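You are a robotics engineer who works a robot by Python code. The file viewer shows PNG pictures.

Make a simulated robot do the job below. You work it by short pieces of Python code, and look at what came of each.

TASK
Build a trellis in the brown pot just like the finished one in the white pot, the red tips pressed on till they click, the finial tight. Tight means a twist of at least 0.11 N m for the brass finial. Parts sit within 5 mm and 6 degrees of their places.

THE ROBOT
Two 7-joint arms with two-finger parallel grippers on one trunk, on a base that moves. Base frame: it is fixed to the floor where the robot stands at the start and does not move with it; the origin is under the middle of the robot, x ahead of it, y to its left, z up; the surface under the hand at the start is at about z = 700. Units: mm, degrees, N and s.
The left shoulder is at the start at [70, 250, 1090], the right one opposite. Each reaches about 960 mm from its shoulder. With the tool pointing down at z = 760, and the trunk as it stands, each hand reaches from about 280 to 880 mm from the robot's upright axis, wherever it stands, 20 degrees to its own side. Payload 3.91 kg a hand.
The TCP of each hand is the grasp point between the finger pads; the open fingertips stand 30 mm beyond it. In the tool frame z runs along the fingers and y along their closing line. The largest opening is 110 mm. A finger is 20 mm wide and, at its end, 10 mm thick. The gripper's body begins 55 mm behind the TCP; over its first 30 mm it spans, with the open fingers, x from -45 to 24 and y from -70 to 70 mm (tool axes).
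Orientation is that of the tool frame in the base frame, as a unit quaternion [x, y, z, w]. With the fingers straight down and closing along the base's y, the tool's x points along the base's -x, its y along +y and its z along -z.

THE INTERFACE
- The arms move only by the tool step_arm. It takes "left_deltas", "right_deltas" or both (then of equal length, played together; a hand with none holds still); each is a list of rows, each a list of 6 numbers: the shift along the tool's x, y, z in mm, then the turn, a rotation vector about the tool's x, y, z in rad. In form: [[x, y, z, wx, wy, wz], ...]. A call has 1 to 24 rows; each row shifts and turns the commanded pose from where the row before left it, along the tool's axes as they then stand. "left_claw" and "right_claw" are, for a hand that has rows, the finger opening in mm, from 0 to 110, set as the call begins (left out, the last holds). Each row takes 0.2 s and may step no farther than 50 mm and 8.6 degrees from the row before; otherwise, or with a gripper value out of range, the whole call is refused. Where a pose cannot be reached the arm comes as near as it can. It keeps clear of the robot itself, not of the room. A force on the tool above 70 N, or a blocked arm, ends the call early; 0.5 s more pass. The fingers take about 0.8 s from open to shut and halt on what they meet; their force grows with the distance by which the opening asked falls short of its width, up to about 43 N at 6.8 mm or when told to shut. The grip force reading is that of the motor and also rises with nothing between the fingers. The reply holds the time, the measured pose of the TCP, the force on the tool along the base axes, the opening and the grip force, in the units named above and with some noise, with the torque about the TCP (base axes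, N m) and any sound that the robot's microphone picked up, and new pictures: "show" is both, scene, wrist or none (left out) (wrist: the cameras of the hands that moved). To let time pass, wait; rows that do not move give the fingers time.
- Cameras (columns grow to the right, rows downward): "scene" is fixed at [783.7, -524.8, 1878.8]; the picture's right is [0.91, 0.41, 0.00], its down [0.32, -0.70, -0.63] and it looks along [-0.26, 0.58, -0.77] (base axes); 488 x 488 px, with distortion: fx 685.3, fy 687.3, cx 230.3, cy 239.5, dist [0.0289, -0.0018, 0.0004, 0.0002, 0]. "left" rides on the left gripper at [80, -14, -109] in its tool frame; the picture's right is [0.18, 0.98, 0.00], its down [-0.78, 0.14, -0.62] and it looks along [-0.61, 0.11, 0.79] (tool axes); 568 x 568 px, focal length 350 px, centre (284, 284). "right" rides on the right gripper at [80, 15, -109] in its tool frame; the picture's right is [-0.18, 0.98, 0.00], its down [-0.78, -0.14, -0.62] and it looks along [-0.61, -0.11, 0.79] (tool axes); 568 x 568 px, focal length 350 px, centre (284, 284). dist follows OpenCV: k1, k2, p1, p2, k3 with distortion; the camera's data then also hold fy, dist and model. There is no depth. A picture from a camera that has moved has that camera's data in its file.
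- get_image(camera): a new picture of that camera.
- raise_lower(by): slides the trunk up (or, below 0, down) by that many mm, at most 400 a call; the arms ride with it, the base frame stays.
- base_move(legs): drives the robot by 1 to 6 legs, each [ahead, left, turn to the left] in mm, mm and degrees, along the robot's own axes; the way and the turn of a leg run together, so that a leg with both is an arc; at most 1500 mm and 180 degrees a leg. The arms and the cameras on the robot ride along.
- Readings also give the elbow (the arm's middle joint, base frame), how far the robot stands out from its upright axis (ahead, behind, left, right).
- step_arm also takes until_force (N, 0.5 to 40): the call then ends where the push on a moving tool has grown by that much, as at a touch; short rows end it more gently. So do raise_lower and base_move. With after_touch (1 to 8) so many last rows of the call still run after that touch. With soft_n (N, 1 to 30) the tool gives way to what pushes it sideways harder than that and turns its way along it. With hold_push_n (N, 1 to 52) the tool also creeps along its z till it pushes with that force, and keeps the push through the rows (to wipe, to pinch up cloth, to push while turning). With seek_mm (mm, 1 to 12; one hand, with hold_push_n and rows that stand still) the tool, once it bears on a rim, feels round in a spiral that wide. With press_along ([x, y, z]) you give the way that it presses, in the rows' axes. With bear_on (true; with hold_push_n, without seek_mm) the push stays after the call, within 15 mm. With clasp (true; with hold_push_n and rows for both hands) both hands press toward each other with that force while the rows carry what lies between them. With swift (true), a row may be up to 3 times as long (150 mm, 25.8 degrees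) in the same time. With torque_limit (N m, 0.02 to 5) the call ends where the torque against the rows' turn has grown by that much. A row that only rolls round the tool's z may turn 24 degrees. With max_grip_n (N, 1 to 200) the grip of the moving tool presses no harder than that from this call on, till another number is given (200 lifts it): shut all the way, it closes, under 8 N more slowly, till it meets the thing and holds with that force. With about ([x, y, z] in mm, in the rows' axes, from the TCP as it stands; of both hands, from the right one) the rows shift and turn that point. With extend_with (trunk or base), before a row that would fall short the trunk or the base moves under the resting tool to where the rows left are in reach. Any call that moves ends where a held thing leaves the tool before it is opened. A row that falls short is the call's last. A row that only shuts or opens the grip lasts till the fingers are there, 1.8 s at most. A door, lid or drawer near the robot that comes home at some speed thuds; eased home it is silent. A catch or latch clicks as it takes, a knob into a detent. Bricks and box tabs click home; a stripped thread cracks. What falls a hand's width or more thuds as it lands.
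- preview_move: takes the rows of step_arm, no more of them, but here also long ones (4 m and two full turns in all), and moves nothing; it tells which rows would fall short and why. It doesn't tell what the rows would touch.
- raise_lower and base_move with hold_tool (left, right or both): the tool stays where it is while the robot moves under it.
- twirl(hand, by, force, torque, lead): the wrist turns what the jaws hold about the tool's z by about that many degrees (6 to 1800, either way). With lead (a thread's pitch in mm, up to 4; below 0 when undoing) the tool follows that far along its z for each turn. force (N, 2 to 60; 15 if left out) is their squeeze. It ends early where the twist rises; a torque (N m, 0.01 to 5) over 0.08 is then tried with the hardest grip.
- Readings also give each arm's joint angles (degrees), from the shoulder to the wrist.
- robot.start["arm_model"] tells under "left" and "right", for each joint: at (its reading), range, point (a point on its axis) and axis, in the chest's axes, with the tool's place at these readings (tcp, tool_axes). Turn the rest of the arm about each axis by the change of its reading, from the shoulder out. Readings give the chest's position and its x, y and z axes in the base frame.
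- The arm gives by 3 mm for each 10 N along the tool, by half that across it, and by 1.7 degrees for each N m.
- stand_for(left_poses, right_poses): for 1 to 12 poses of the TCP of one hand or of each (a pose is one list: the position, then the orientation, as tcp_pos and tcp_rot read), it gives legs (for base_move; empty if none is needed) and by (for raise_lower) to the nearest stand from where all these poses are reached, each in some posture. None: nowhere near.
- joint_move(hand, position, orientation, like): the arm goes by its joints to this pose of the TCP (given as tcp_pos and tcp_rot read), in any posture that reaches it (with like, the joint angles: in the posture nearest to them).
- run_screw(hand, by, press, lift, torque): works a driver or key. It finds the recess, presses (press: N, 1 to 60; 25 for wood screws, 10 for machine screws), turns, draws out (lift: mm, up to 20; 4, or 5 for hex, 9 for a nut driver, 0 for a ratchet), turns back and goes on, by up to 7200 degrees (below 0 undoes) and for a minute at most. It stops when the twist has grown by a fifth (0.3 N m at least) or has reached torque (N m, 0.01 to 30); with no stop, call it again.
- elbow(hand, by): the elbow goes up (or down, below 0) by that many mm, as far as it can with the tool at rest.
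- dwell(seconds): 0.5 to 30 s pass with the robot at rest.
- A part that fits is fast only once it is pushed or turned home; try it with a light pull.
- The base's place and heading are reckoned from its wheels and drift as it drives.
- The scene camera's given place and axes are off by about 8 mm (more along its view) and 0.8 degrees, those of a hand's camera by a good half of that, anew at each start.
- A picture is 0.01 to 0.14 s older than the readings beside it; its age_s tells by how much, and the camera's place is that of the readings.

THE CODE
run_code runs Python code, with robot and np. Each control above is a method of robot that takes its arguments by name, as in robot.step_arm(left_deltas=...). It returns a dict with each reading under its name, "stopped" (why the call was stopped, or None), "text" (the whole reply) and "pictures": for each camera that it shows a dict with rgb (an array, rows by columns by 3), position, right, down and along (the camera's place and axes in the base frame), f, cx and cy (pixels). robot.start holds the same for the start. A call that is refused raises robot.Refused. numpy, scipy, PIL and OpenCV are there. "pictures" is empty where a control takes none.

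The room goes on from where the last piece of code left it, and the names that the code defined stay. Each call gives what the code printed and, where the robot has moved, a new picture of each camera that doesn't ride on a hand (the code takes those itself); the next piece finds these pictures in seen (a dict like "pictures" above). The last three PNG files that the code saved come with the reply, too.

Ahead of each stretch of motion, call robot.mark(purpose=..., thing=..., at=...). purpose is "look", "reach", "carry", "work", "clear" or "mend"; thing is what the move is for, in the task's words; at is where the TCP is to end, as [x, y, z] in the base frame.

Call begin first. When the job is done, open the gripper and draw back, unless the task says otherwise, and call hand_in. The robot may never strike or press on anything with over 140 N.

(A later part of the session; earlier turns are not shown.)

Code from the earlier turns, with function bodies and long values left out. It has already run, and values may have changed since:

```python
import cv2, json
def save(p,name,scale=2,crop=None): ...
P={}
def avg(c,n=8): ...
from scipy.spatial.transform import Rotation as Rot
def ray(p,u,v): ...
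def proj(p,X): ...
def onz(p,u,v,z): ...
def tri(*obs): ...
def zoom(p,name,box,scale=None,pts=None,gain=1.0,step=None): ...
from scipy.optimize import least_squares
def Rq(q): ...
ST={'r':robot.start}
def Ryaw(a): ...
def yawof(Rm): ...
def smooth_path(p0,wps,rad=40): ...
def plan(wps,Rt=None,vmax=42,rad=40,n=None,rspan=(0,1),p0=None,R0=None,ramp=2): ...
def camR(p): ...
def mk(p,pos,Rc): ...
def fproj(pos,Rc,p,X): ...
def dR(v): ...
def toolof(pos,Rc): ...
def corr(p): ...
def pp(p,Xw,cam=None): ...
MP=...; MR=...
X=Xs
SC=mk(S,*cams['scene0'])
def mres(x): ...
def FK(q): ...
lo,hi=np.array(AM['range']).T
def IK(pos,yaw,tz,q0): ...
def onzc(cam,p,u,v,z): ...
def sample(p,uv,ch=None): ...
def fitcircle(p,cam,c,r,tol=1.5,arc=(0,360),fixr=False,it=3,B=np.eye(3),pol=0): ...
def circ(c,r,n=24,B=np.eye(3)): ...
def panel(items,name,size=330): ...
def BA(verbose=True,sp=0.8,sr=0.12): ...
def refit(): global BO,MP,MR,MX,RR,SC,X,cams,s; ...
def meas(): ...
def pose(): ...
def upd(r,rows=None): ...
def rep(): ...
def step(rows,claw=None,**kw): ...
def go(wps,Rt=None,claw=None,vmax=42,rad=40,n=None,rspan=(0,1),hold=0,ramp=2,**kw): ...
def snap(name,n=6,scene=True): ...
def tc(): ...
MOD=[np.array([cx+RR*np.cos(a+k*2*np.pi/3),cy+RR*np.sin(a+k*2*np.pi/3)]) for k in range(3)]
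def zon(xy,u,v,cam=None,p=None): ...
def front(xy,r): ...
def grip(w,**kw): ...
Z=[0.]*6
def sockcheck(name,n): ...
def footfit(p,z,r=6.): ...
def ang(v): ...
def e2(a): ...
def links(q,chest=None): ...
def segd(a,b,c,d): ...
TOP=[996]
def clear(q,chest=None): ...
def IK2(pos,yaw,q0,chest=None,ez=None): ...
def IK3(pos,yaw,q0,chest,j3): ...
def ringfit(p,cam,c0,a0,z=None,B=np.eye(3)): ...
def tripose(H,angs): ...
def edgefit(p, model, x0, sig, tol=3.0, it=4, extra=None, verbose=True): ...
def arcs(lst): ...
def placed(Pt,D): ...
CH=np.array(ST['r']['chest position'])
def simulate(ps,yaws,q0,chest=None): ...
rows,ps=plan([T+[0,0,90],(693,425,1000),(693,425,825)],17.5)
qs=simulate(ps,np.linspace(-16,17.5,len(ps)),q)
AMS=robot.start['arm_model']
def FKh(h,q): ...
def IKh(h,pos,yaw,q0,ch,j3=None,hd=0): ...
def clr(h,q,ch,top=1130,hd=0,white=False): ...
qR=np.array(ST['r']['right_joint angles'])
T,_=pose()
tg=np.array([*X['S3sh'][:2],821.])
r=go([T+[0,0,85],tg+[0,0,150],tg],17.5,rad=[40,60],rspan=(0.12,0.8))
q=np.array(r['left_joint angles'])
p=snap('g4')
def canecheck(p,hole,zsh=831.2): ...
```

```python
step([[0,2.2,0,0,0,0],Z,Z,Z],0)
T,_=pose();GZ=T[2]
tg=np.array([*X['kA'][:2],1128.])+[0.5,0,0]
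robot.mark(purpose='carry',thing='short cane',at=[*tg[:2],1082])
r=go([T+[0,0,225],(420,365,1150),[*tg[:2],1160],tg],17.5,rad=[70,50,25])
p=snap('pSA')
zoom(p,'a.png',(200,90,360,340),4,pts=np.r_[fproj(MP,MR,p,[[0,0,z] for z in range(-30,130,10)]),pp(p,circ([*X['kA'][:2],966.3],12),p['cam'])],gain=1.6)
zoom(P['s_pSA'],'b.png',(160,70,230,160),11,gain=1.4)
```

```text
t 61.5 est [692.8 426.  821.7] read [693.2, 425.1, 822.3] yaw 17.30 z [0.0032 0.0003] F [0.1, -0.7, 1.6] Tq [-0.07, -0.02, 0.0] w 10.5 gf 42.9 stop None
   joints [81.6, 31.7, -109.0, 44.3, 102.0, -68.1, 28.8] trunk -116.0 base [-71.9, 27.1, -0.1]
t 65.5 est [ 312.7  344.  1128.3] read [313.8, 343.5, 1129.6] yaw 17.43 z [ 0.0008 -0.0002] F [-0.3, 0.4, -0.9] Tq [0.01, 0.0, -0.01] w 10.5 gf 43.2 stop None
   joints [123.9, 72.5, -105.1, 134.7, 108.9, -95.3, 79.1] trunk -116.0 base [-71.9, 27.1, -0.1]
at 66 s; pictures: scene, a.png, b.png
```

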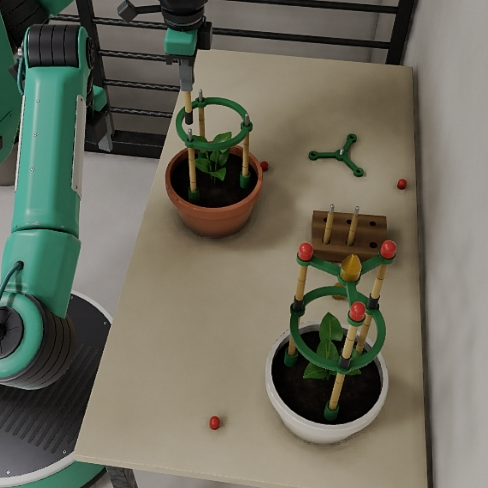

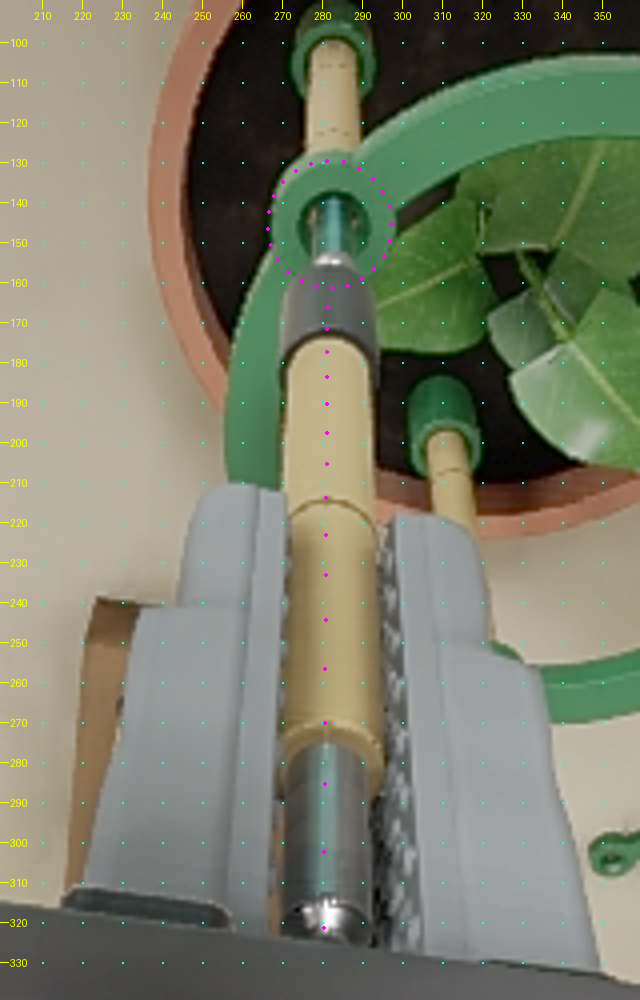

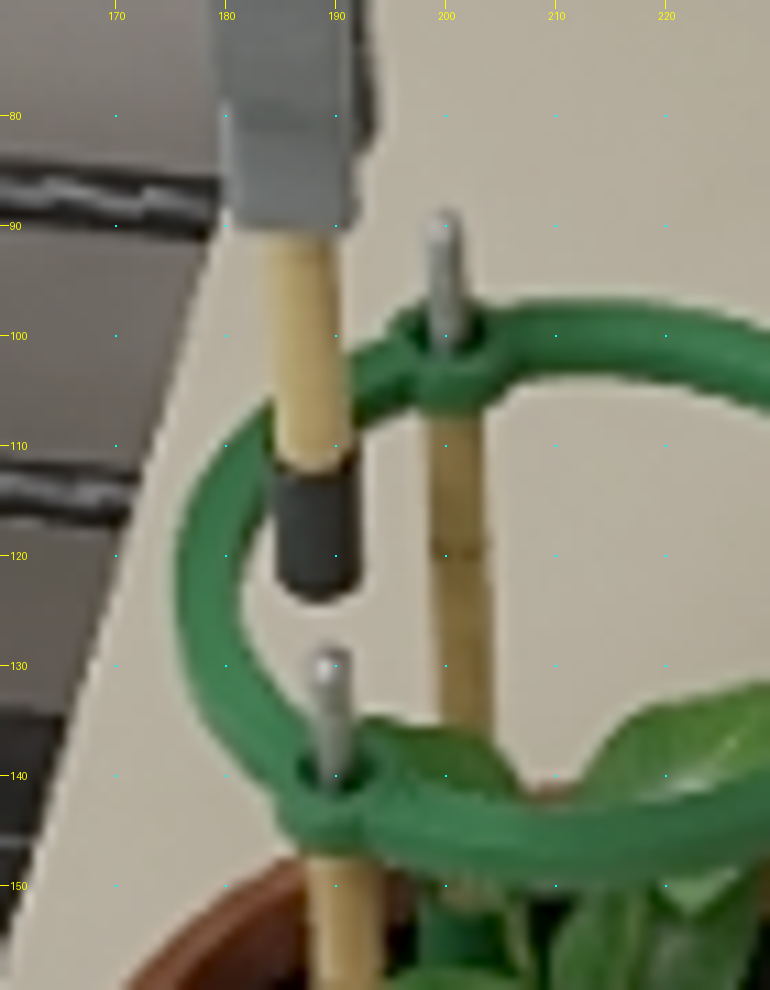

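```python
def ucen(p,u0,v,hw,tol=1.6):
    out=[]
    for vv in np.atleast_1d(v):
        es=[]
        for sgn in(-1,1):
            us=u0+sgn*hw+np.arange(-tol-.75,tol+.76,0.05);val=sample(p,np.c_[us,np.full_like(us,vv)],'c')
            gr=np.linalg.norm(val[30:]-val[:-30],axis=1);w=np.maximum(0,gr-.7*gr.max());es.append((w*us[15:-15]).sum()/w.sum())
        out.append(es)
    o=np.array(out);return np.median(o.mean(1)),np.median(o[:,1]-o[:,0])
def axis_xy(p,z,r,xy0,hand_z=None):
    # a vertical cylinder's axis at height z (world) from its u in the scene and hand pictures
    ps=P['s_'+[k for k in P if P[k] is p][0]];x=np.array(xy0,float)
    uvs=proj(SC,[*x,z]);ws=r*685/np.linalg.norm(SC['position']-[*x,z]);us,wd=ucen(ps,uvs[0],uvs[1]+np.array([-1,0,1]),ws,1.2)
    zh=z if hand_z is None else hand_z
    uvh=pp(p,[[*x,zh]],p['cam'])[0];wh=r*350.5/((np.array([*x,zh])-p['cam'][0])@p['cam'][1][:,2]);uh,wdh=ucen(p,uvh[0],uvh[1]+np.array([-1,0,1]),wh,2.5)
    s_=least_squares(lambda y:[proj(SC,[*y,z])[0]-us,pp(p,[[*y,zh]],p['cam'])[0][0]-uh],x)
    print('  widths',round(wd/ws*r,1),round(wdh/wh*r,1),'xy',s_.x.round(2));return s_.x
def shortcheck(name,k,FOOT):
    p=P[name];T,Rt=p['eT'],p['eR']
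    f=axis_xy(p,T[2]-FOOT+8,7.5,T[:2]-[.7,.2],hand_z=T[2]-FOOT+8)
    pin=axis_xy(p,984,4,X[k][:2],hand_z=972)
    d=Rt.T@np.r_[pin-f,0];print('by lines: move',d.round(2))
    c,e=footfit(p,FOOT,7.5);b,r_,e2_=fitcircle(p,p['cam'],[*X[k][:2],966.3],12,fixr=True,tol=1.5,arc=(100,300));bt=Rt.T@(b-T)
    print('by circles: foot',c.round(2),'boss',bt.round(2),'move',(bt-c)[:2].round(2),round(e,2),round(e2_,2))
    zoom(p,'a.png',(250,115,315,190),10,pts=np.r_[fproj(MP,MR,p,circ(c,7.5)),pp(p,circ(b,12),p['cam'])],gain=1.6)
    u=proj(SC,[*X[k][:2],1000]);zoom(P['s_'+name],'b.png',(u[0]-20,u[1]-30,u[0]+20,u[1]+25),12,pts=proj(SC,np.r_[circ([*f,T[2]-FOOT],7.5,12),[[*pin,z] for z in(992,984,976)]]),gain=1.4)
    return d,bt-c
p=P['pSA'];print('ferrule bottom z',zon(front(p['eT'][:2],7.5),188.6,124.5))
FOOT=p['eT'][2]-zon(front(p['eT'][:2],7.5),188.6,124.5);print(FOOT)
shortcheck('pSA','kA',FOOT)
```

```text
ferrule bottom z 1012.416027547118
115.89687411062198
  widths 15.1 15.6 xy [312.18 343.64]
  widths 7.9 6.1 xy [312.43 343.16]
by lines: move [-0.09 -0.53  0.  ]
by circles: foot [-1.000e-02 -1.240e+00  1.159e+02] boss [  2.73   0.58 162.01] move [2.74 1.82] 0.22 0.1
at 66 s; pictures: a.png, b.png
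```

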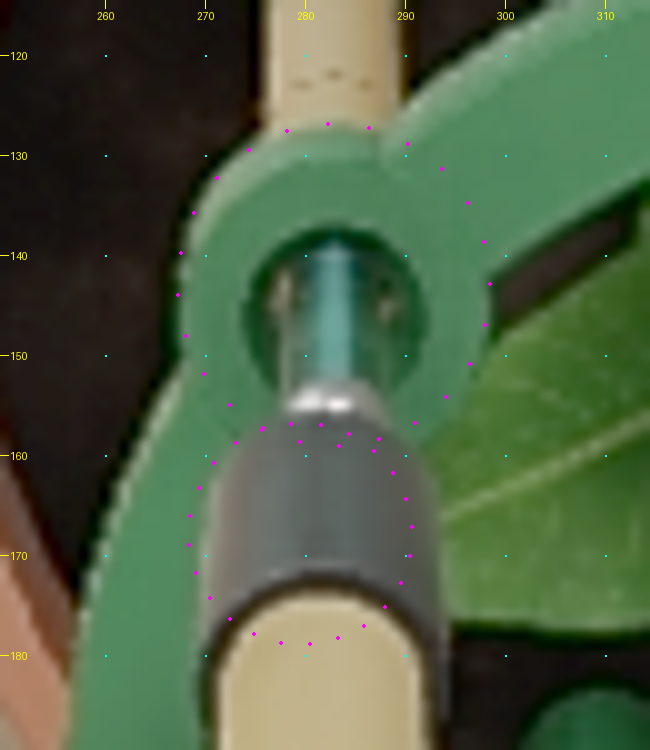

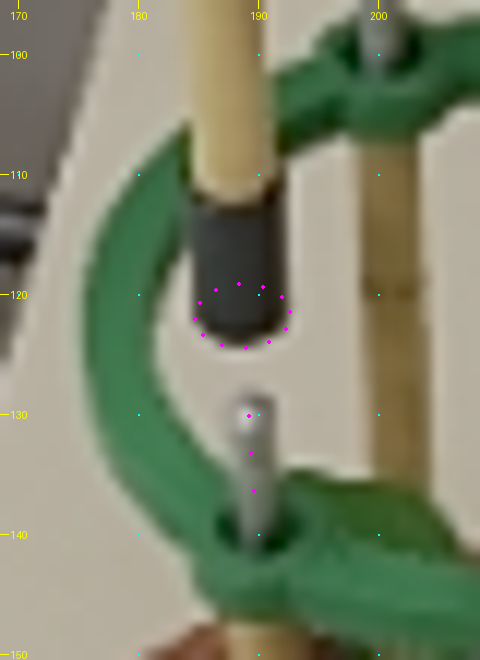

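```python
robot.mark(purpose='work',thing='short cane onto its pin',at=[*X['kA'][:2],1082])
r=step([[-0.3,0.7,5,0,0,0]]+[[0,0,5,0,0,0]]*7+[[0,0,3,0,0,0]]*6,until_force=10)
T,_=pose();print('foot z',T[2]-FOOT)
p=snap('iSA')
zoom(p,'a.png',(220,110,340,260),6,gain=1.6)
zoom(P['s_iSA'],'b.png',(160,70,230,160),11,gain=1.4)
```

```text
t 68.6 est [ 311.3  344.6 1082.7] read [312.2, 344.4, 1082.8] yaw 17.33 z [ 0.0051 -0.0006] F [0.6, 0.0, 1.7] Tq [0.03, -0.04, 0.0] w 10.5 gf 42.0 stop stopped in row 13 (left hand): the force on the tool changed by as much as was asked; the commanded pose now lies on the row's line, as far along as the tool got
   joints [120.6, 73.7, -109.8, 136.7, 102.3, -90.6, 79.0] trunk -116.0 base [-71.9, 27.1, -0.1]
   | stopped in row 13 (left hand): the force on the tool changed by as much as was asked; the commanded pose now lies on the row's line, as far along as the tool got
foot z 966.8175278741488
at 69 s; pictures: scene, a.png, b.png
```

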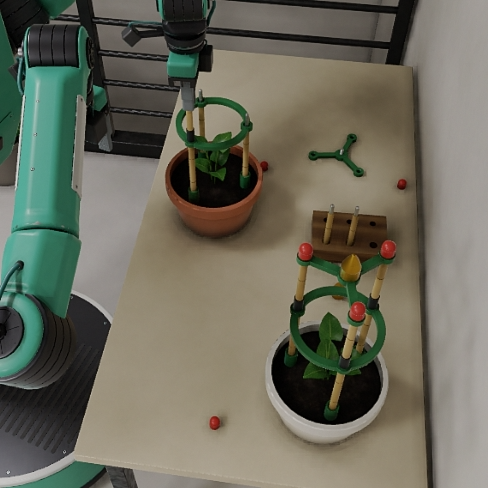

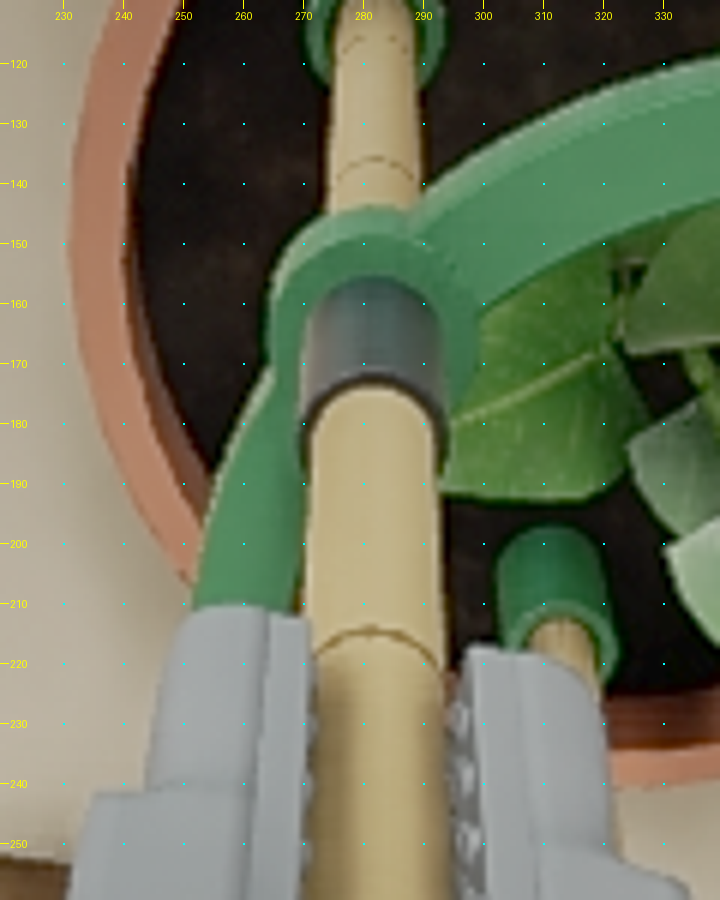

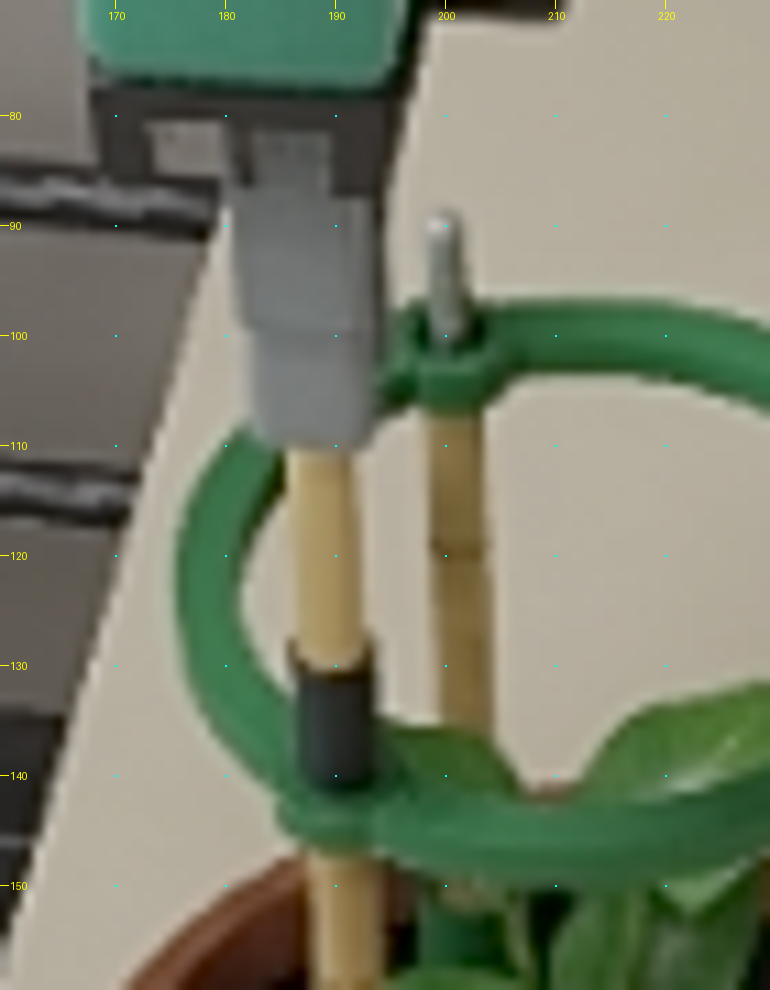

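```python
TOPS={'kA':1118,'kB':996,'kC':996}
def clear(q,chest=None):
    pts,t=links(q,chest);o={}
    for n in TOPS:
        a,b=X[n],np.array([*X[n][:2],TOPS[n]])
        o[n]=round(min(segd(pts[1],pts[3],a,b),segd(pts[3],pts[4],a,b),segd(pts[4],pts[5],a,b)))
    return o
def checkpath(wps,yw,**kw):
    rows,ps=plan(wps,yw,**kw);q=np.array(ST['r']['left_joint angles'])
    qs=simulate(ps,np.linspace(yawof(pose()[1]),yw,len(ps)),q);cl=[clear(x) for x in qs]
    m={n:min(c[n] for c in cl) for n in TOPS};pv=robot.preview_move(left_deltas=rows[:24])['text']
    print(len(rows),'rows;',pv,'min clearance',m,'end',qs[-1].round());return min(m.values()) if 'every row' in pv else 0
T,_=pose()
tg=np.array([*(X['S2sh'][:2]+X['hS2'][:2])/2,821.])+[-0.5,1.2,0]
wps=[T+[0,0,100],(500,380,1150),tg+[0,0,150],tg];kw=dict(rad=[35,70,60])
if checkpath(wps,17.5,**kw)>110:
    robot.mark(purpose='clear',thing='short cane',at=list(T+[0,0,80]))
    grip(36)
    robot.mark(purpose='reach',thing='second short cane',at=list(tg))
    r=go(wps,17.5,**kw);print(clear(np.array(r['left_joint angles'])))
    p=snap('g5');ch,c2=canecheck(p,X['hS2'])
    zoom(P['s_g5'],'b.png',(165,50,275,180),7,gain=1.4)
```

```text
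18 rows; every row is in reach min clearance {'kA': 142, 'kB': 137, 'kC': 175} end [  84.   38. -113.   60.  100.  -65.   38.]
t 69.2 est [ 311.4  344.4 1082.5] read [312.2, 344.0, 1082.5] yaw 17.34 z [ 0.0047 -0.0003] F [-0.3, -0.8, -0.8] Tq [0.0, 0.0, -0.01] w 35.6 gf 0.0 stop None
   joints [120.5, 73.6, -109.8, 136.8, 102.3, -90.4, 79.2] trunk -116.0 base [-71.9, 27.1, -0.1]
t 73.3 est [644.8 411.3 820.1] read [644.8, 411.4, 819.3] yaw 17.43 z [-0.0027 -0.0011] F [0.7, 0.0, -0.1] Tq [-0.03, -0.03, 0.03] w 35.6 gf 0.0 stop None
   joints [84.6, 38.6, -113.2, 61.3, 99.7, -64.8, 38.8] trunk -116.0 base [-71.9, 27.1, -0.1]
{'kA': 145, 'kB': 138, 'kC': 179}
hole in tool [-0.72 -0.62 81.37] 0.12130735204554763 pin foot in tool [  0.62  -0.12 -11.08] 0.22712119155091443
at 73 s; pictures: scene, a.png, b.png
```

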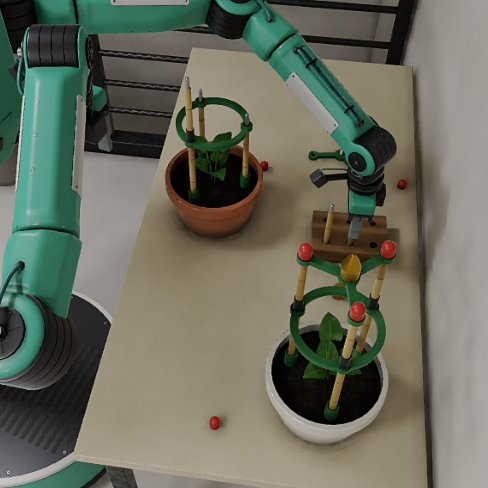

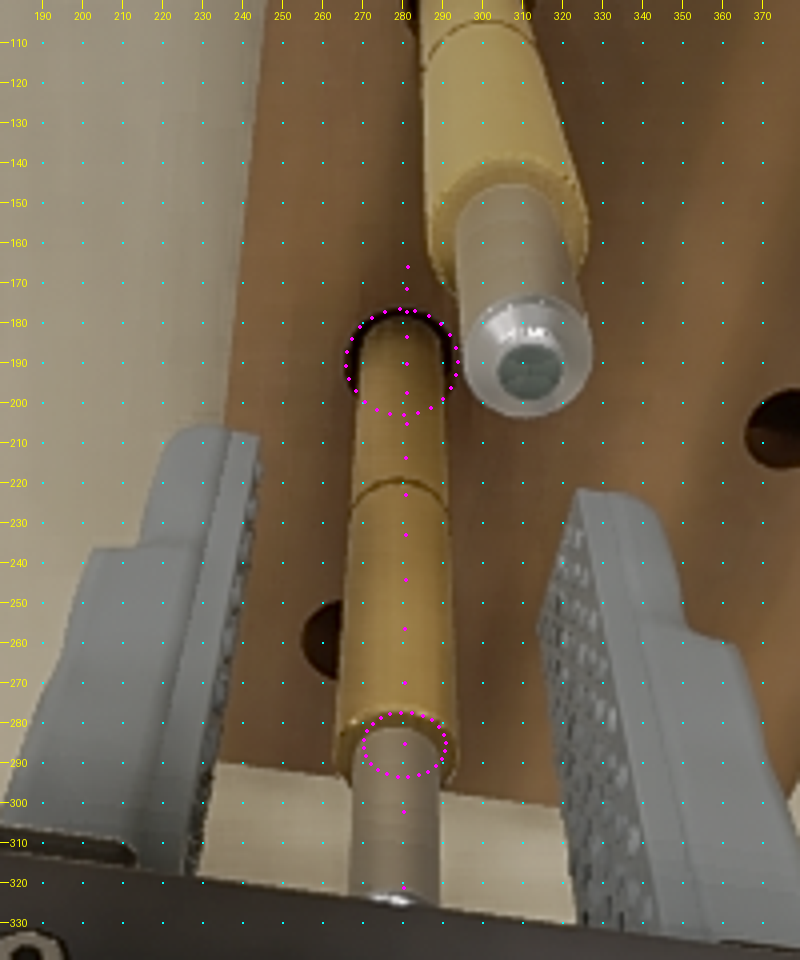

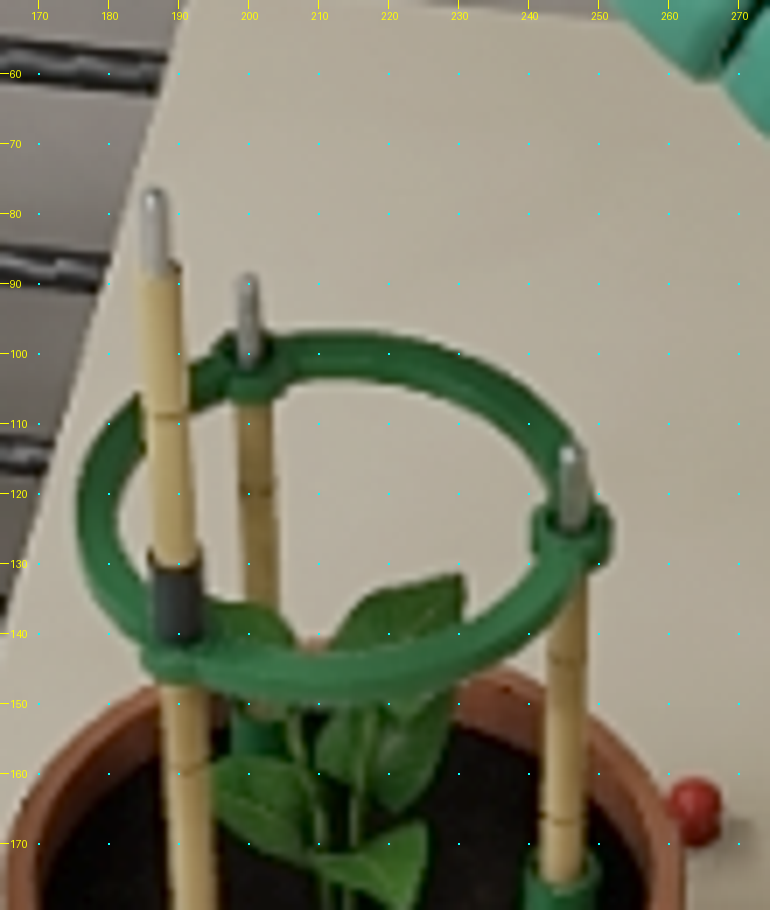

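```python
step([[0,-0.6,0,0,0,0],Z,Z,Z],0)
T,_=pose();FOOT=115.9-(821.7-T[2])
tg=np.array([*X['kC'][:2],996+FOOT+13])
robot.mark(purpose='carry',thing='second short cane',at=[*tg[:2],1082])
r=go([T+[0,0,225],(440,455,1150),[*tg[:2],1160],tg],17.5,rad=[70,50,25])
p=snap('pSC')
def shortcheck(name,k,FOOT):
    p=P[name];T,Rt=p['eT'],p['eR']
    f=axis_xy(p,T[2]-FOOT+8,7.5,T[:2],hand_z=T[2]-FOOT+8)
    pin=axis_xy(p,984,4,X[k][:2],hand_z=972)
    d=Rt.T@np.r_[pin-f,0];print('by lines: move',d.round(2),'ferrule in tool',(Rt.T@(np.r_[f,T[2]-FOOT]-T)).round(2))
    b,r_,e2_=fitcircle(p,p['cam'],[*X[k][:2],966.3],7.2,fixr=True,tol=1.5,arc=(90,305),pol=1);bt=Rt.T@(b-T)
    print('boss',bt.round(2),round(e2_,2))
    zoom(p,'a.png',(250,115,315,190),10,pts=np.r_[pp(p,circ([*f,T[2]-FOOT],7.5),p['cam']),pp(p,circ(b,7.2),p['cam'])],gain=1.6)
    u=proj(SC,[*X[k][:2],1000]);zoom(P['s_'+name],'b.png',(u[0]-20,u[1]-30,u[0]+20,u[1]+25),12,pts=proj(SC,np.r_[circ([*f,T[2]-FOOT],7.5,12),[[*pin,z] for z in(992,984,976)]]),gain=1.4)
    return d
d=shortcheck('pSC','kC',FOOT)
```

```text
t 74.4 est [645.  411.  819.8] read [644.9, 411.4, 818.3] yaw 17.48 z [-0.0046 -0.001 ] F [0.0, -0.5, 1.8] Tq [0.02, 0.01, 0.01] w 10.7 gf 42.9 stop None
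   joints [84.6, 38.4, -113.1, 60.9, 99.7, -65.1, 38.9] trunk -116.0 base [-71.9, 27.1, -0.1]
t 78.5 est [ 279.9  457.1 1122.7] read [280.3, 456.9, 1123.3] yaw 17.56 z [0.0009 0.0002] F [-0.2, 0.5, 0.2] Tq [0.02, 0.0, 0.0] w 10.7 gf 42.6 stop None
   joints [122.5, 92.1, -100.6, 133.1, 104.2, -106.5, 60.7] trunk -116.0 base [-71.9, 27.1, -0.1]
  widths 16.0 17.0 xy [280.56 458.08]
  widths 6.7 8.7 xy [281.18 456.83]
by lines: move [-0.22 -1.38  0.  ] ferrule in tool [ -0.81   0.71 114.01]
boss [ -0.82   2.12 156.41] 0.08
at 78 s; pictures: scene, a.png, b.png
```

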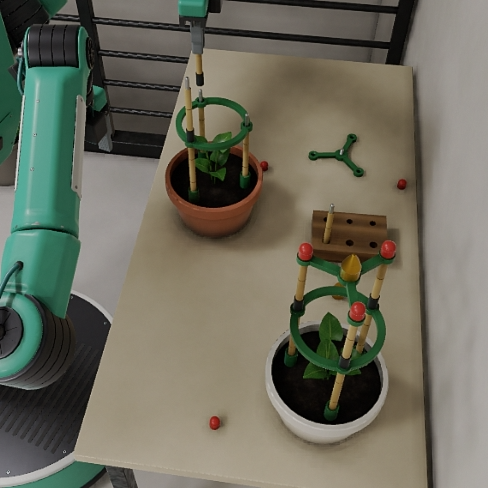

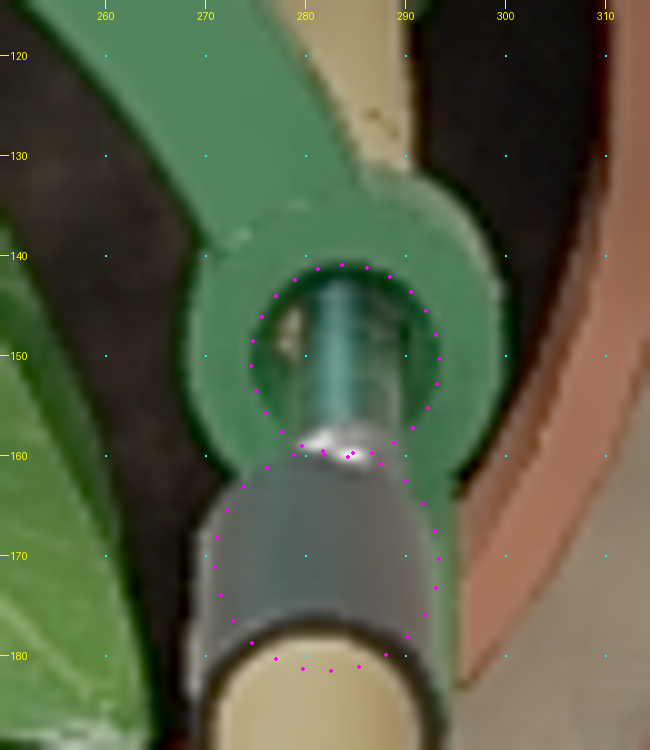

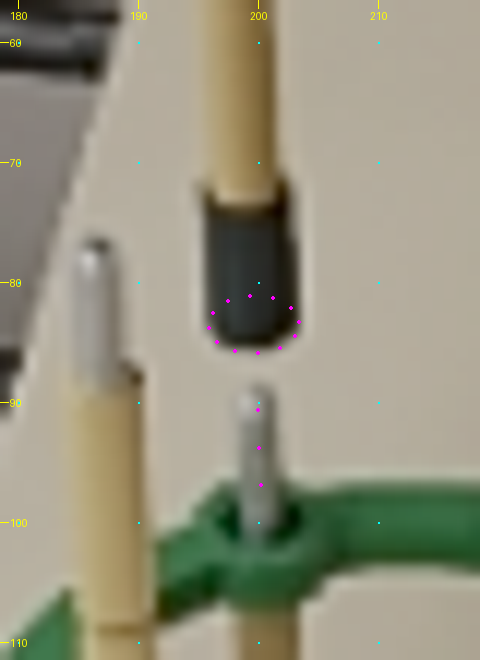

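```python
robot.mark(purpose='work',thing='second short cane onto its pin',at=[*X['kC'][:2],1081])
r=step([[-0.1,2.0,4,0,0,0]]+[[0,0,5,0,0,0]]*7+[[0,0,3,0,0,0]]*5,until_force=10)
T,_=pose();print('foot z',T[2]-FOOT)
p=snap('iSC')
zoom(p,'a.png',(220,110,340,260),6,gain=1.6)
zoom(P['s_iSC'],'b.png',(160,50,240,160),9,gain=1.4)
TOPS['kC']=1118
q=np.array(r['left_joint angles'])
for j3 in(-115,-125,-135,-145):
    q2,e=IK3(T,17.5,q,None,j3);print(j3,q2.round(),links(q2)[0][3].round(),clear(q2))
    rows,ps=plan([T+[0,0,100],(480,430,1150),(598,395,970),(598,395,821)],17.5);qs=simulate(ps,[17.5]*len(ps),q2);print('   ->',qs[-1].round(),clear(qs[-1]),'at 1050:',[(ps[i].round(),links(qs[i])[0][3].round(),clear(qs[i])) for i in(-7,)])
```

```text
t 81.4 est [ 279.2  458.6 1079.4] read [280.4, 458.1, 1080.1] yaw 17.59 z [0.0015 0.0011] F [-0.3, 0.3, 1.3] Tq [0.01, -0.02, 0.02] w 10.7 gf 43.4 stop stopped in row 12 (left hand): the force on the tool changed by as much as was asked; the commanded pose now lies on the row's line, as far along as the tool got
   joints [117.2, 94.4, -103.1, 134.7, 98.3, -101.2, 58.9] trunk -116.0 base [-71.9, 27.1, -0.1]
   | stopped in row 12 (left hand): the force on the tool changed by as much as was asked; the commanded pose now lies on the row's line, as far along as the tool got
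foot z 965.4132327267098
-115 [ 129.   95. -115.  134.   98. -102.   58.] [  -6.  681. 1189.] {'kA': 193, 'kB': 298, 'kC': 148}
   -> [  88.   43. -118.   74.   98.  -61.   47.] {'kA': 170, 'kB': 129, 'kC': 85} at 1050: [(array([ 568.,  404., 1016.]), array([ 252.,  585., 1275.]), {'kA': 225, 'kB': 248, 'kC': 174})]
-125 [ 140.   95. -125.  134.   97. -103.   59.] [  -4.  681. 1182.] {'kA': 193, 'kB': 298, 'kC': 148}
   -> [  92.   41. -125.   74.  102.  -58.   46.] {'kA': 169, 'kB': 136, 'kC': 94} at 1050: [(array([ 568.,  404., 1016.]), array([ 254.,  577., 1298.]), {'kA': 229, 'kB': 255, 'kC': 186})]
-135 [ 150.   96. -135.  134.   97. -105.   59.] [  -2.  680. 1173.] {'kA': 193, 'kB': 298, 'kC': 147}
   -> [  95.   39. -131.   74.  107.  -55.   45.] {'kA': 169, 'kB': 142, 'kC': 103} at 1050: [(array([ 568.,  404., 1016.]), array([ 256.,  568., 1318.]), {'kA': 233, 'kB': 260, 'kC': 196})]
-145 [ 162.   98. -145.  134.   96. -107.   59.] [   3.  679. 1159.] {'kA': 193, 'kB': 298, 'kC': 145}
   -> [  97.   37. -137.   74.  111.  -52.   44.] {'kA': 168, 'kB': 147, 'kC': 111} at 1050: [(array([ 568.,  404., 1016.]), array([ 258.,  559., 1337.]), {'kA': 236, 'kB': 264, 'kC': 206})]
at 82 s; pictures: scene, a.png, b.png
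```

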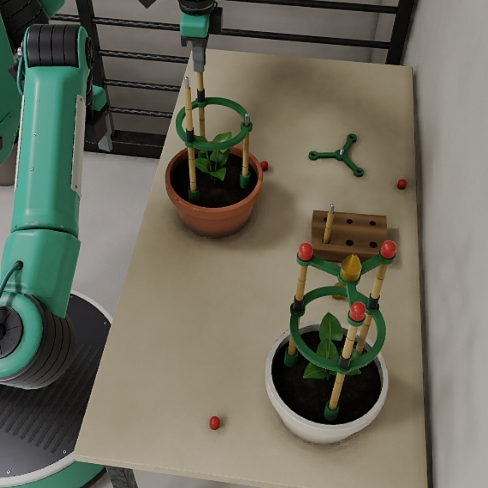

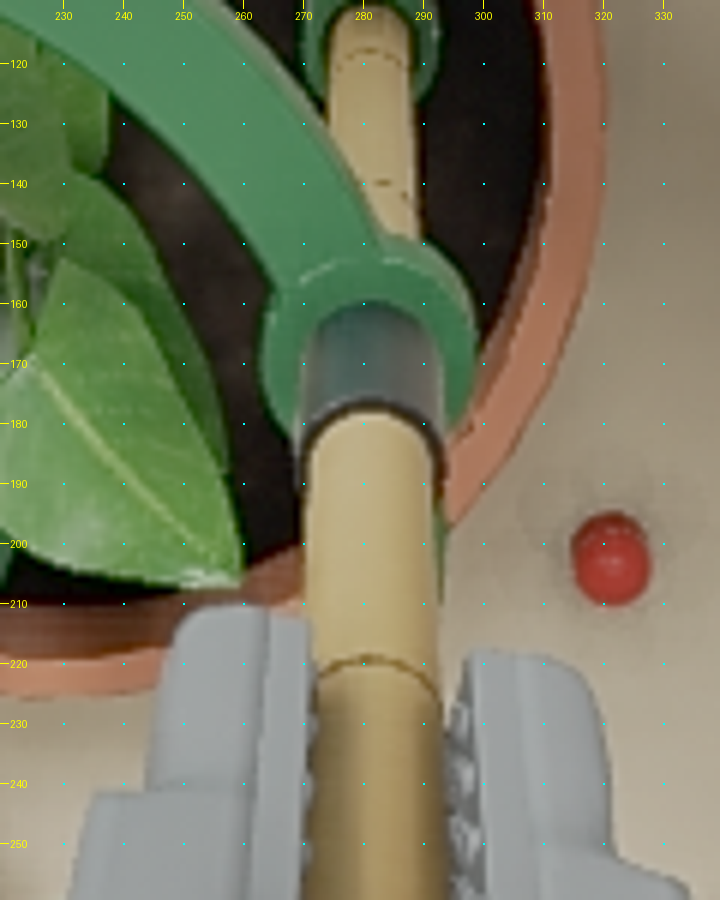

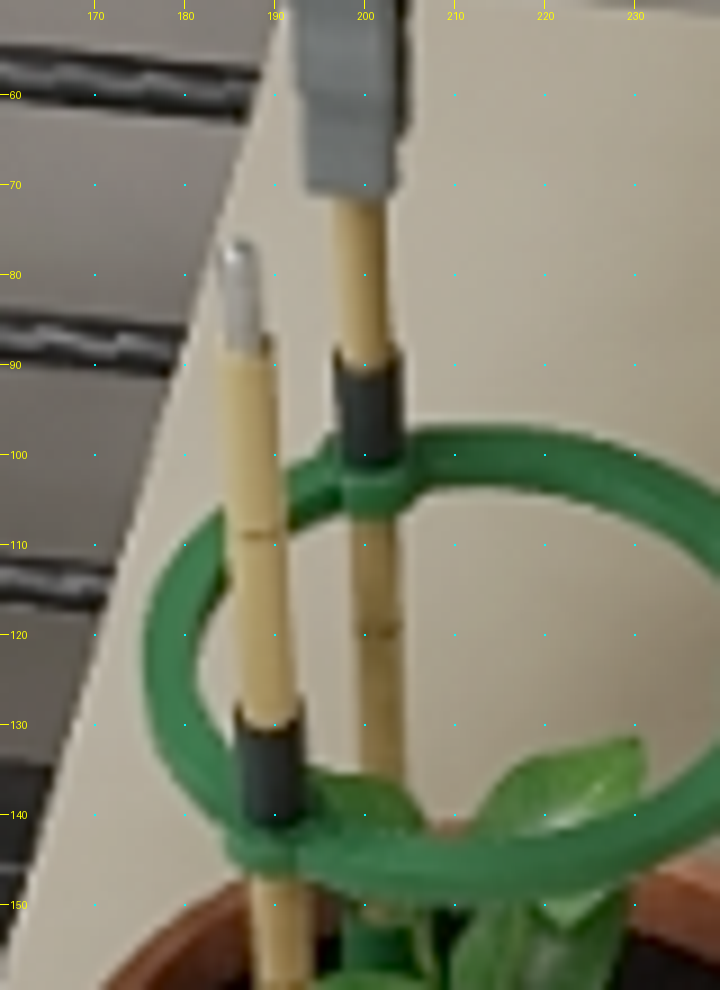

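```python
for n,uv,z in[('bin',(8,184),0),('fence foot',(110,153),0),('fence foot',(158,158),0),('post',(388,65),700),('table corner',(192.5,48),700),('table corner',(76,458),700),('base rim',(112,322),150),('base rim',(75,292),150)]: print(n,onz(SC,*uv,z).round())
r=ST['r'];CH=np.array(r['chest position']);q=np.array(r['left_joint angles']);qR=np.array(r['right_joint angles']);T,_=pose()
rows,ps=plan([T+[0,0,100],(480,430,1150),(598,395,1030)],17.5);qs=simulate(ps,[17.5]*len(ps),q);q2=qs[-1];print(q2.round(),clear(q2))
for f in np.linspace(0,1,5)[1:]:
    ch=CH+f*np.array([-10,245,0])
    q2,e=IKh('left',(598,395,1030),17.5,q2,ch);qR,eR=IKh('right',(273,63,1156),0,qR,ch)
    print(f,q2.round(),e,clear(q2,ch),'| R',qR.round(),eR,(ch+FKh('right',qR)[2][3]).round())
for z in(950,880,821): q2,e=IKh('left',(598,395,z),17.5,q2,ch);print(q2.round(),e,clear(q2,ch))
save(P['s_iSC'],'a.png',2)
```

```text
bin [-703.  765.    0.]
fence foot [-437. 1064.    0.]
fence foot [-252. 1115.    0.]
post [ 548. 1086.  700.]
table corner [ 17. 939. 700.]
table corner [ 347. -215.  700.]
base rim [ 24. 321. 150.]
base rim [-133.  369.  150.]
[ 101.   49. -104.   82.   98.  -85.   49.] {'kA': 218, 'kB': 253, 'kC': 149}
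0.25 [ 100.   44. -104.   83.   98.  -84.   55.] 0.0 {'kA': 237, 'kB': 259, 'kC': 158} | R [ 88.  17. -63. 127. -75. 112. -67.] 0.0 [ 386. -259. 1201.]
0.5 [ 100.   38. -104.   83.   99.  -84.   61.] 0.0 {'kA': 260, 'kB': 267, 'kC': 171} | R [ 86.  27. -59. 132. -72. 114. -72.] 0.0 [ 360. -262. 1191.]
0.75 [  99.   32. -103.   82.   99.  -83.   66.] 0.0 {'kA': 274, 'kB': 273, 'kC': 189} | R [ 85.  38. -56. 136. -69. 114. -79.] 0.0 [ 317. -270. 1189.]
1.0 [  99.   25. -102.   79.  100.  -83.   70.] 0.0 {'kA': 282, 'kB': 277, 'kC': 209} | R [ 84.  50. -54. 138. -68. 114. -89.] 0.0 [ 258. -272. 1189.]
[  93.   24. -105.   78.   96.  -77.   70.] 0.0 {'kA': 263, 'kB': 223, 'kC': 194}
[  87.   22. -107.   75.   93.  -72.   70.] 0.0 {'kA': 257, 'kB': 182, 'kC': 178}
[  83.   21. -109.   71.   91.  -68.   69.] 0.0 {'kA': 254, 'kB': 154, 'kC': 163}
at 82 s; pictures: a.png
```

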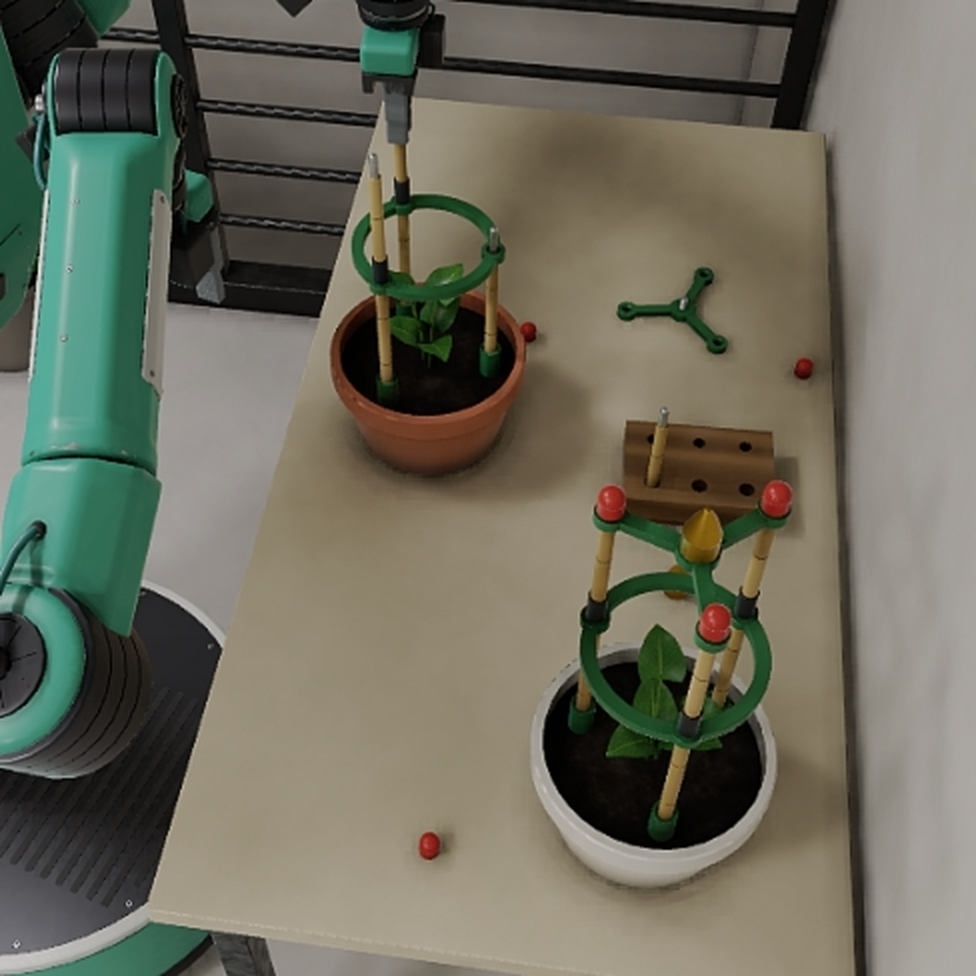

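```python
T,_=pose()
tg=np.array([*(X['S1sh'][:2]+X['hS1'][:2])/2,821.])
wps=[T+[0,0,100],(470,440,1165),(*tg[:2],1010)];kw=dict(rad=[35,80])
if checkpath(wps,17.5,**kw)>110:
    robot.mark(purpose='clear',thing='second short cane',at=list(T+[0,0,80]))
    grip(36)
    robot.mark(purpose='reach',thing='third short cane',at=list(tg))
    r=go(wps,17.5,**kw);print(clear(np.array(r['left_joint angles'])))
    p=snap('h6a')
    r=upd(robot.base_move(legs=[[-10,245,0]],hold_tool='both'));rep()
    print(r['right_tcp_pos'],r['right_joint angles'],clear(np.array(r['left_joint angles'])))
    p=snap('h6')
    names=[n for n in X if n[0] in'hcbsft' or n=='S1'];uv=pp(p,[X[n] for n in names],p['cam'])
    print({n:tuple(map(float,u.round(1))) for n,u in zip(names,uv) if 0<u[0]<568 and 0<u[1]<345})
    zoom(p,'a.png',(130,20,568,340),3,pts=uv,gain=1.3,step=20)
```

```text
14 rows; every row is in reach min clearance {'kA': 193, 'kB': 240, 'kC': 143} end [  99.   49. -105.   82.   97.  -83.   49.]
t 82.3 est [ 279.2  458.5 1079.3] read [280.2, 457.9, 1079.6] yaw 17.59 z [0.001  0.0009] F [-0.5, 0.3, -0.8] Tq [0.0, 0.02, 0.03] w 36.0 gf 0.0 stop None
   joints [117.1, 94.4, -103.1, 134.7, 98.3, -101.2, 58.9] trunk -116.0 base [-71.9, 27.1, -0.1]
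t 85.7 est [ 598.   394.7 1009.1] read [598.9, 394.7, 1008.0] yaw 17.57 z [-0.0004 -0.0001] F [0.2, 0.5, 0.5] Tq [0.0, 0.02, 0.02] w 36.0 gf 0.0 stop None
   joints [99.4, 49.3, -105.1, 82.6, 96.9, -82.8, 49.6] trunk -116.0 base [-72.0, 27.1, -0.1]
{'kA': 215, 'kB': 241, 'kC': 145}
t 91.3 est [ 599.3  395.7 1009.9] read [599.8, 396.1, 1009.5] yaw 17.58 z [0.0026 0.0009] F [-0.2, -0.5, -0.6] Tq [0.02, 0.01, -0.05] w 36.0 gf 0.1 stop None
   joints [98.3, 24.6, -103.4, 79.3, 99.1, -81.6, 70.7] trunk -114.0 base [-76.5, 276.6, -0.1]
[275.8, 67.8, 1154.6] [82.3, 49.2, -51.3, 137.7, -68.0, 115.4, -88.2] {'kA': 277, 'kB': 267, 'kC': 206}
{'S1': (280.9, 146.2), 'b1': (363.9, 88.4), 'b3': (263.9, 67.0), 'c1': (371.4, 95.3), 'c2': (328.9, 233.4), 'c3': (261.9, 72.2), 'c4': (242.8, 219.6), 'fin': (174.4, 123.3), 'hL1': (338.6, 122.3), 'hS1': (281.7, 110.6), 'hS2': (273.3, 159.6), 'hS3': (266.5, 201.1), 'spA': (544.5, 123.6), 'spB': (548.3, 209.0), 'spC': (459.7, 205.0), 'stud': (523.0, 186.6), 'tip3': (405.9, 263.9)}
at 91 s; pictures: scene, a.png
```

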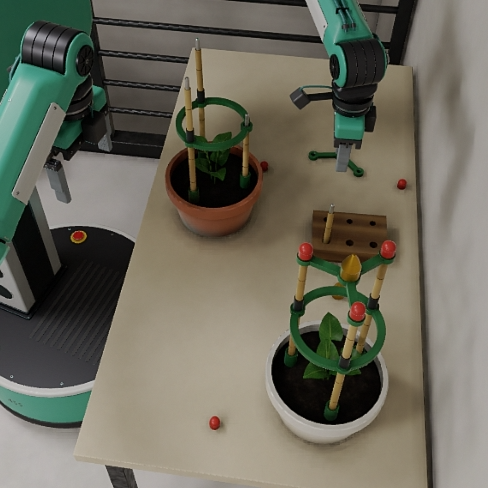

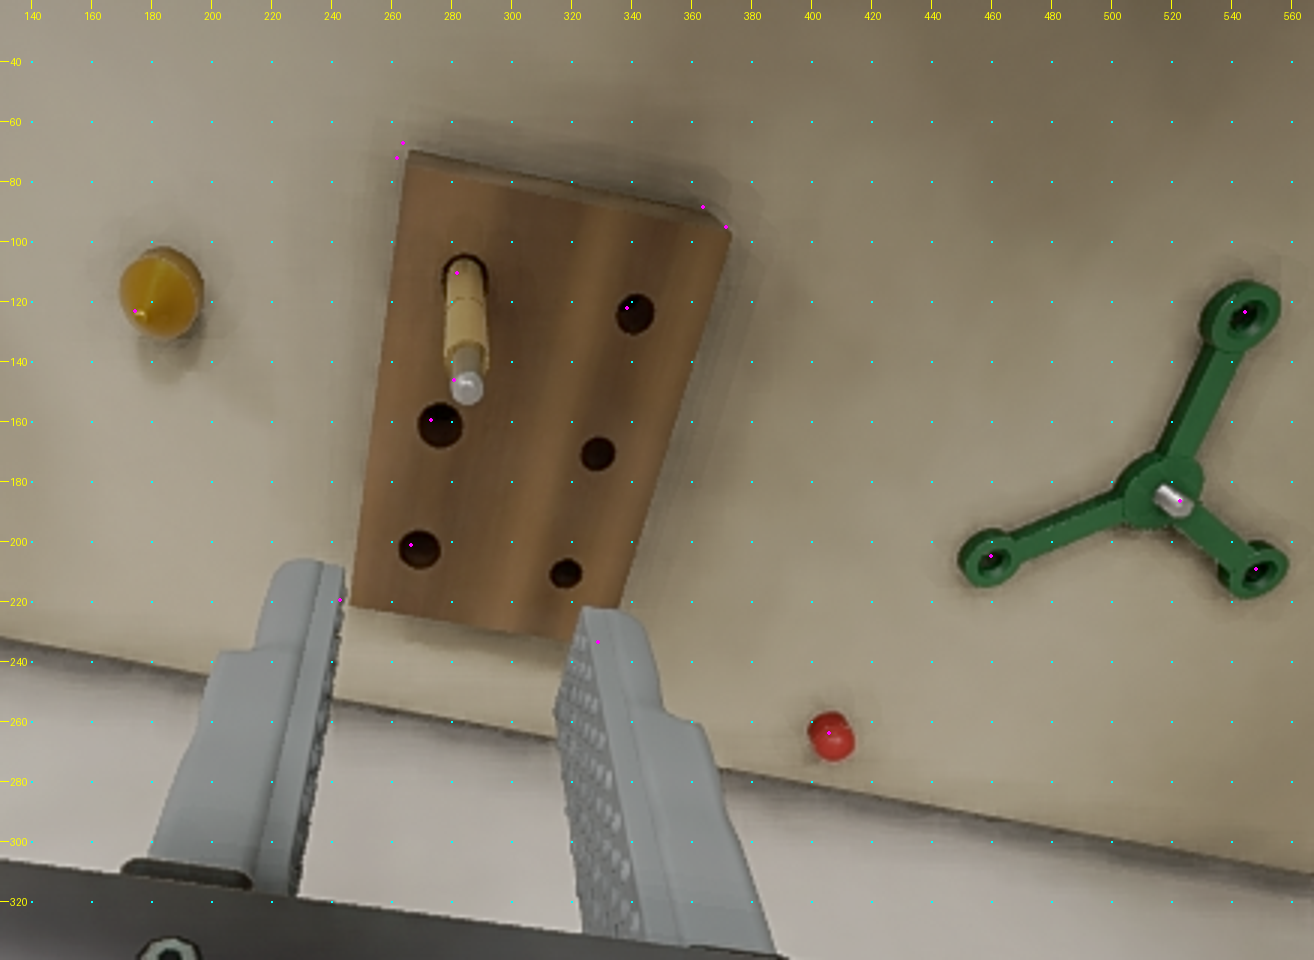

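```python
def match(pa,pb,uv,h=12,sr=8):
    a=pa['rgb'].astype(np.float32);b=pb['rgb'].astype(np.float32);u,v=int(round(uv[0])),int(round(uv[1]))
    t=a[v-h:v+h+1,u-h:u+h+1];w=b[v-h-sr:v+h+sr+1,max(0,u-h-sr):u+h+sr+1]
    m=cv2.matchTemplate(w,t,cv2.TM_CCOEFF_NORMED);j,i=np.unravel_index(m.argmax(),m.shape)
    sp=lambda x:0.5*(x[0]-x[2])/(x[0]-2*x[1]+x[2])
    return np.array(uv)+[i-sr+sp(m[j,i-1:i+2]),j-sr+sp(m[j-1:j+2,i])]
pa,pb=P['h6a'],P['h6'];W=[];U=[]
for n in('hL1','hS2','hS3','c3','c1','fin','spA','spC','stud','tip3','S1'):
    ua=pp(pa,[X[n]],pa['cam'])[0];ub=match(pa,pb,ua,10 if n!='spA' else 12,7);W.append(X[n]);U.append(ub);print(n,ua.round(1),(ub-ua).round(2))
W=np.array(W);U=np.array(U)
def f(x):
    Q=dR(x[3:]);T=pb['eT']+x[:3];Rm=Q@pb['eR'];return np.r_[((fproj(T+Rm@MP,Rm@MR,pb,W)-U)/.25).ravel(),x/[4,4,.8,.12,.12,.3]]
s_=least_squares(f,np.zeros(6));print(s_.x.round(2),np.abs(s_.fun).max())
for k in('hL1','hS2','hS3'):
    for nm,q_ in(('before',pa),('after',pb)):
        c,r_,e=fitcircle(q_,q_['cam'],X[k],6.5 if k=='hL1' else 8.2,tol=3,pol=1,it=5);print(k,nm,(c-X[k]).round(2),round(r_,2))
for k in('spA','spB','spC'):
    for nm,q_ in(('before',pa),('after',pb)):
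        c,r_,e=fitcircle(q_,q_['cam'],X[k],12,tol=2,it=5,fixr=True);print(k,nm,(c-X[k]).round(2),round(e,2))
```

```text
hL1 [338.5 125. ] [0.23 0.04]
hS2 [273.4 162.1] [ 0.27 -0.08]
hS3 [266.5 203.5] [ 0.32 -0.11]
c3 [262.   75.4] [0.3  0.02]
c1 [371.2  98.2] [ 0.28 -0.16]
fin [174.7 126.1] [0.63 0.12]
spA [543.8 126.2] [-0.3  -0.12]
spC [459.4 207.1] [-0.44 -0.23]
stud [522.5 188.9] [-0.16 -0.06]
tip3 [405.7 265.9] [-0.1 -0.4]
S1 [281.  149.4] [0.56 0.27]
[-1.86 -1.74 -0.06  0.03  0.07  0.01] 1.180865108374519
hL1 before [-1.8   1.94  0.  ] 6.43
hL1 after [0.33 3.53 0.  ] 6.34
hS2 before [-1.91  2.32  0.  ] 8.04
hS2 after [0.3  3.83 0.  ] 8.01
hS3 before [-1.96  2.47  0.  ] 8.03
hS3 after [0.35 4.08 0.  ] 8.0
spA before [-0.84  1.23  0.  ] 0.14
spA after [1.58 2.48 0.  ] 0.14
spB before [-0.84  1.65  0.  ] 0.15
spB after [1.5  3.04 0.  ] 0.22
spC before [-0.99  1.75  0.  ] 0.12
spC after [ 0.25 -2.19  0.  ] 0.14
at 91 s; pictures: none, as the robot has not moved
```

```python
BO[:2]-=[1.5,2.3];ST['T']=ST['T']-[1.5,2.5,0]
X['hS1n']=X['hS1']+[0.3-1.5,3.7-2.5,0]
tg=np.array([*X['hS1n'][:2],821.])+[0.3,0,0]
r=go([tg],17.5,vmax=40);print(clear(np.array(r['left_joint angles'])))
p=snap('g6');ch,c2=canecheck(p,X['hS1n'])
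```

```text
t 93.8 est [596.3 396.7 820.2] read [598.2, 398.7, 819.9] yaw 17.53 z [0.001 0.001] F [0.4, 0.1, 0.0] Tq [-0.03, -0.01, 0.04] w 36.0 gf 0.1 stop None
   joints [83.4, 21.3, -109.3, 72.0, 90.4, -67.3, 69.4] trunk -114.0 base [-76.6, 276.6, -0.1]
{'kA': 256, 'kB': 157, 'kC': 166}
hole in tool [ 0.48 -1.36 81.57] 0.07373034600478111 pin foot in tool [ -0.37  -1.18 -10.96] 0.058816547647136536
at 94 s; pictures: scene, a.png
```

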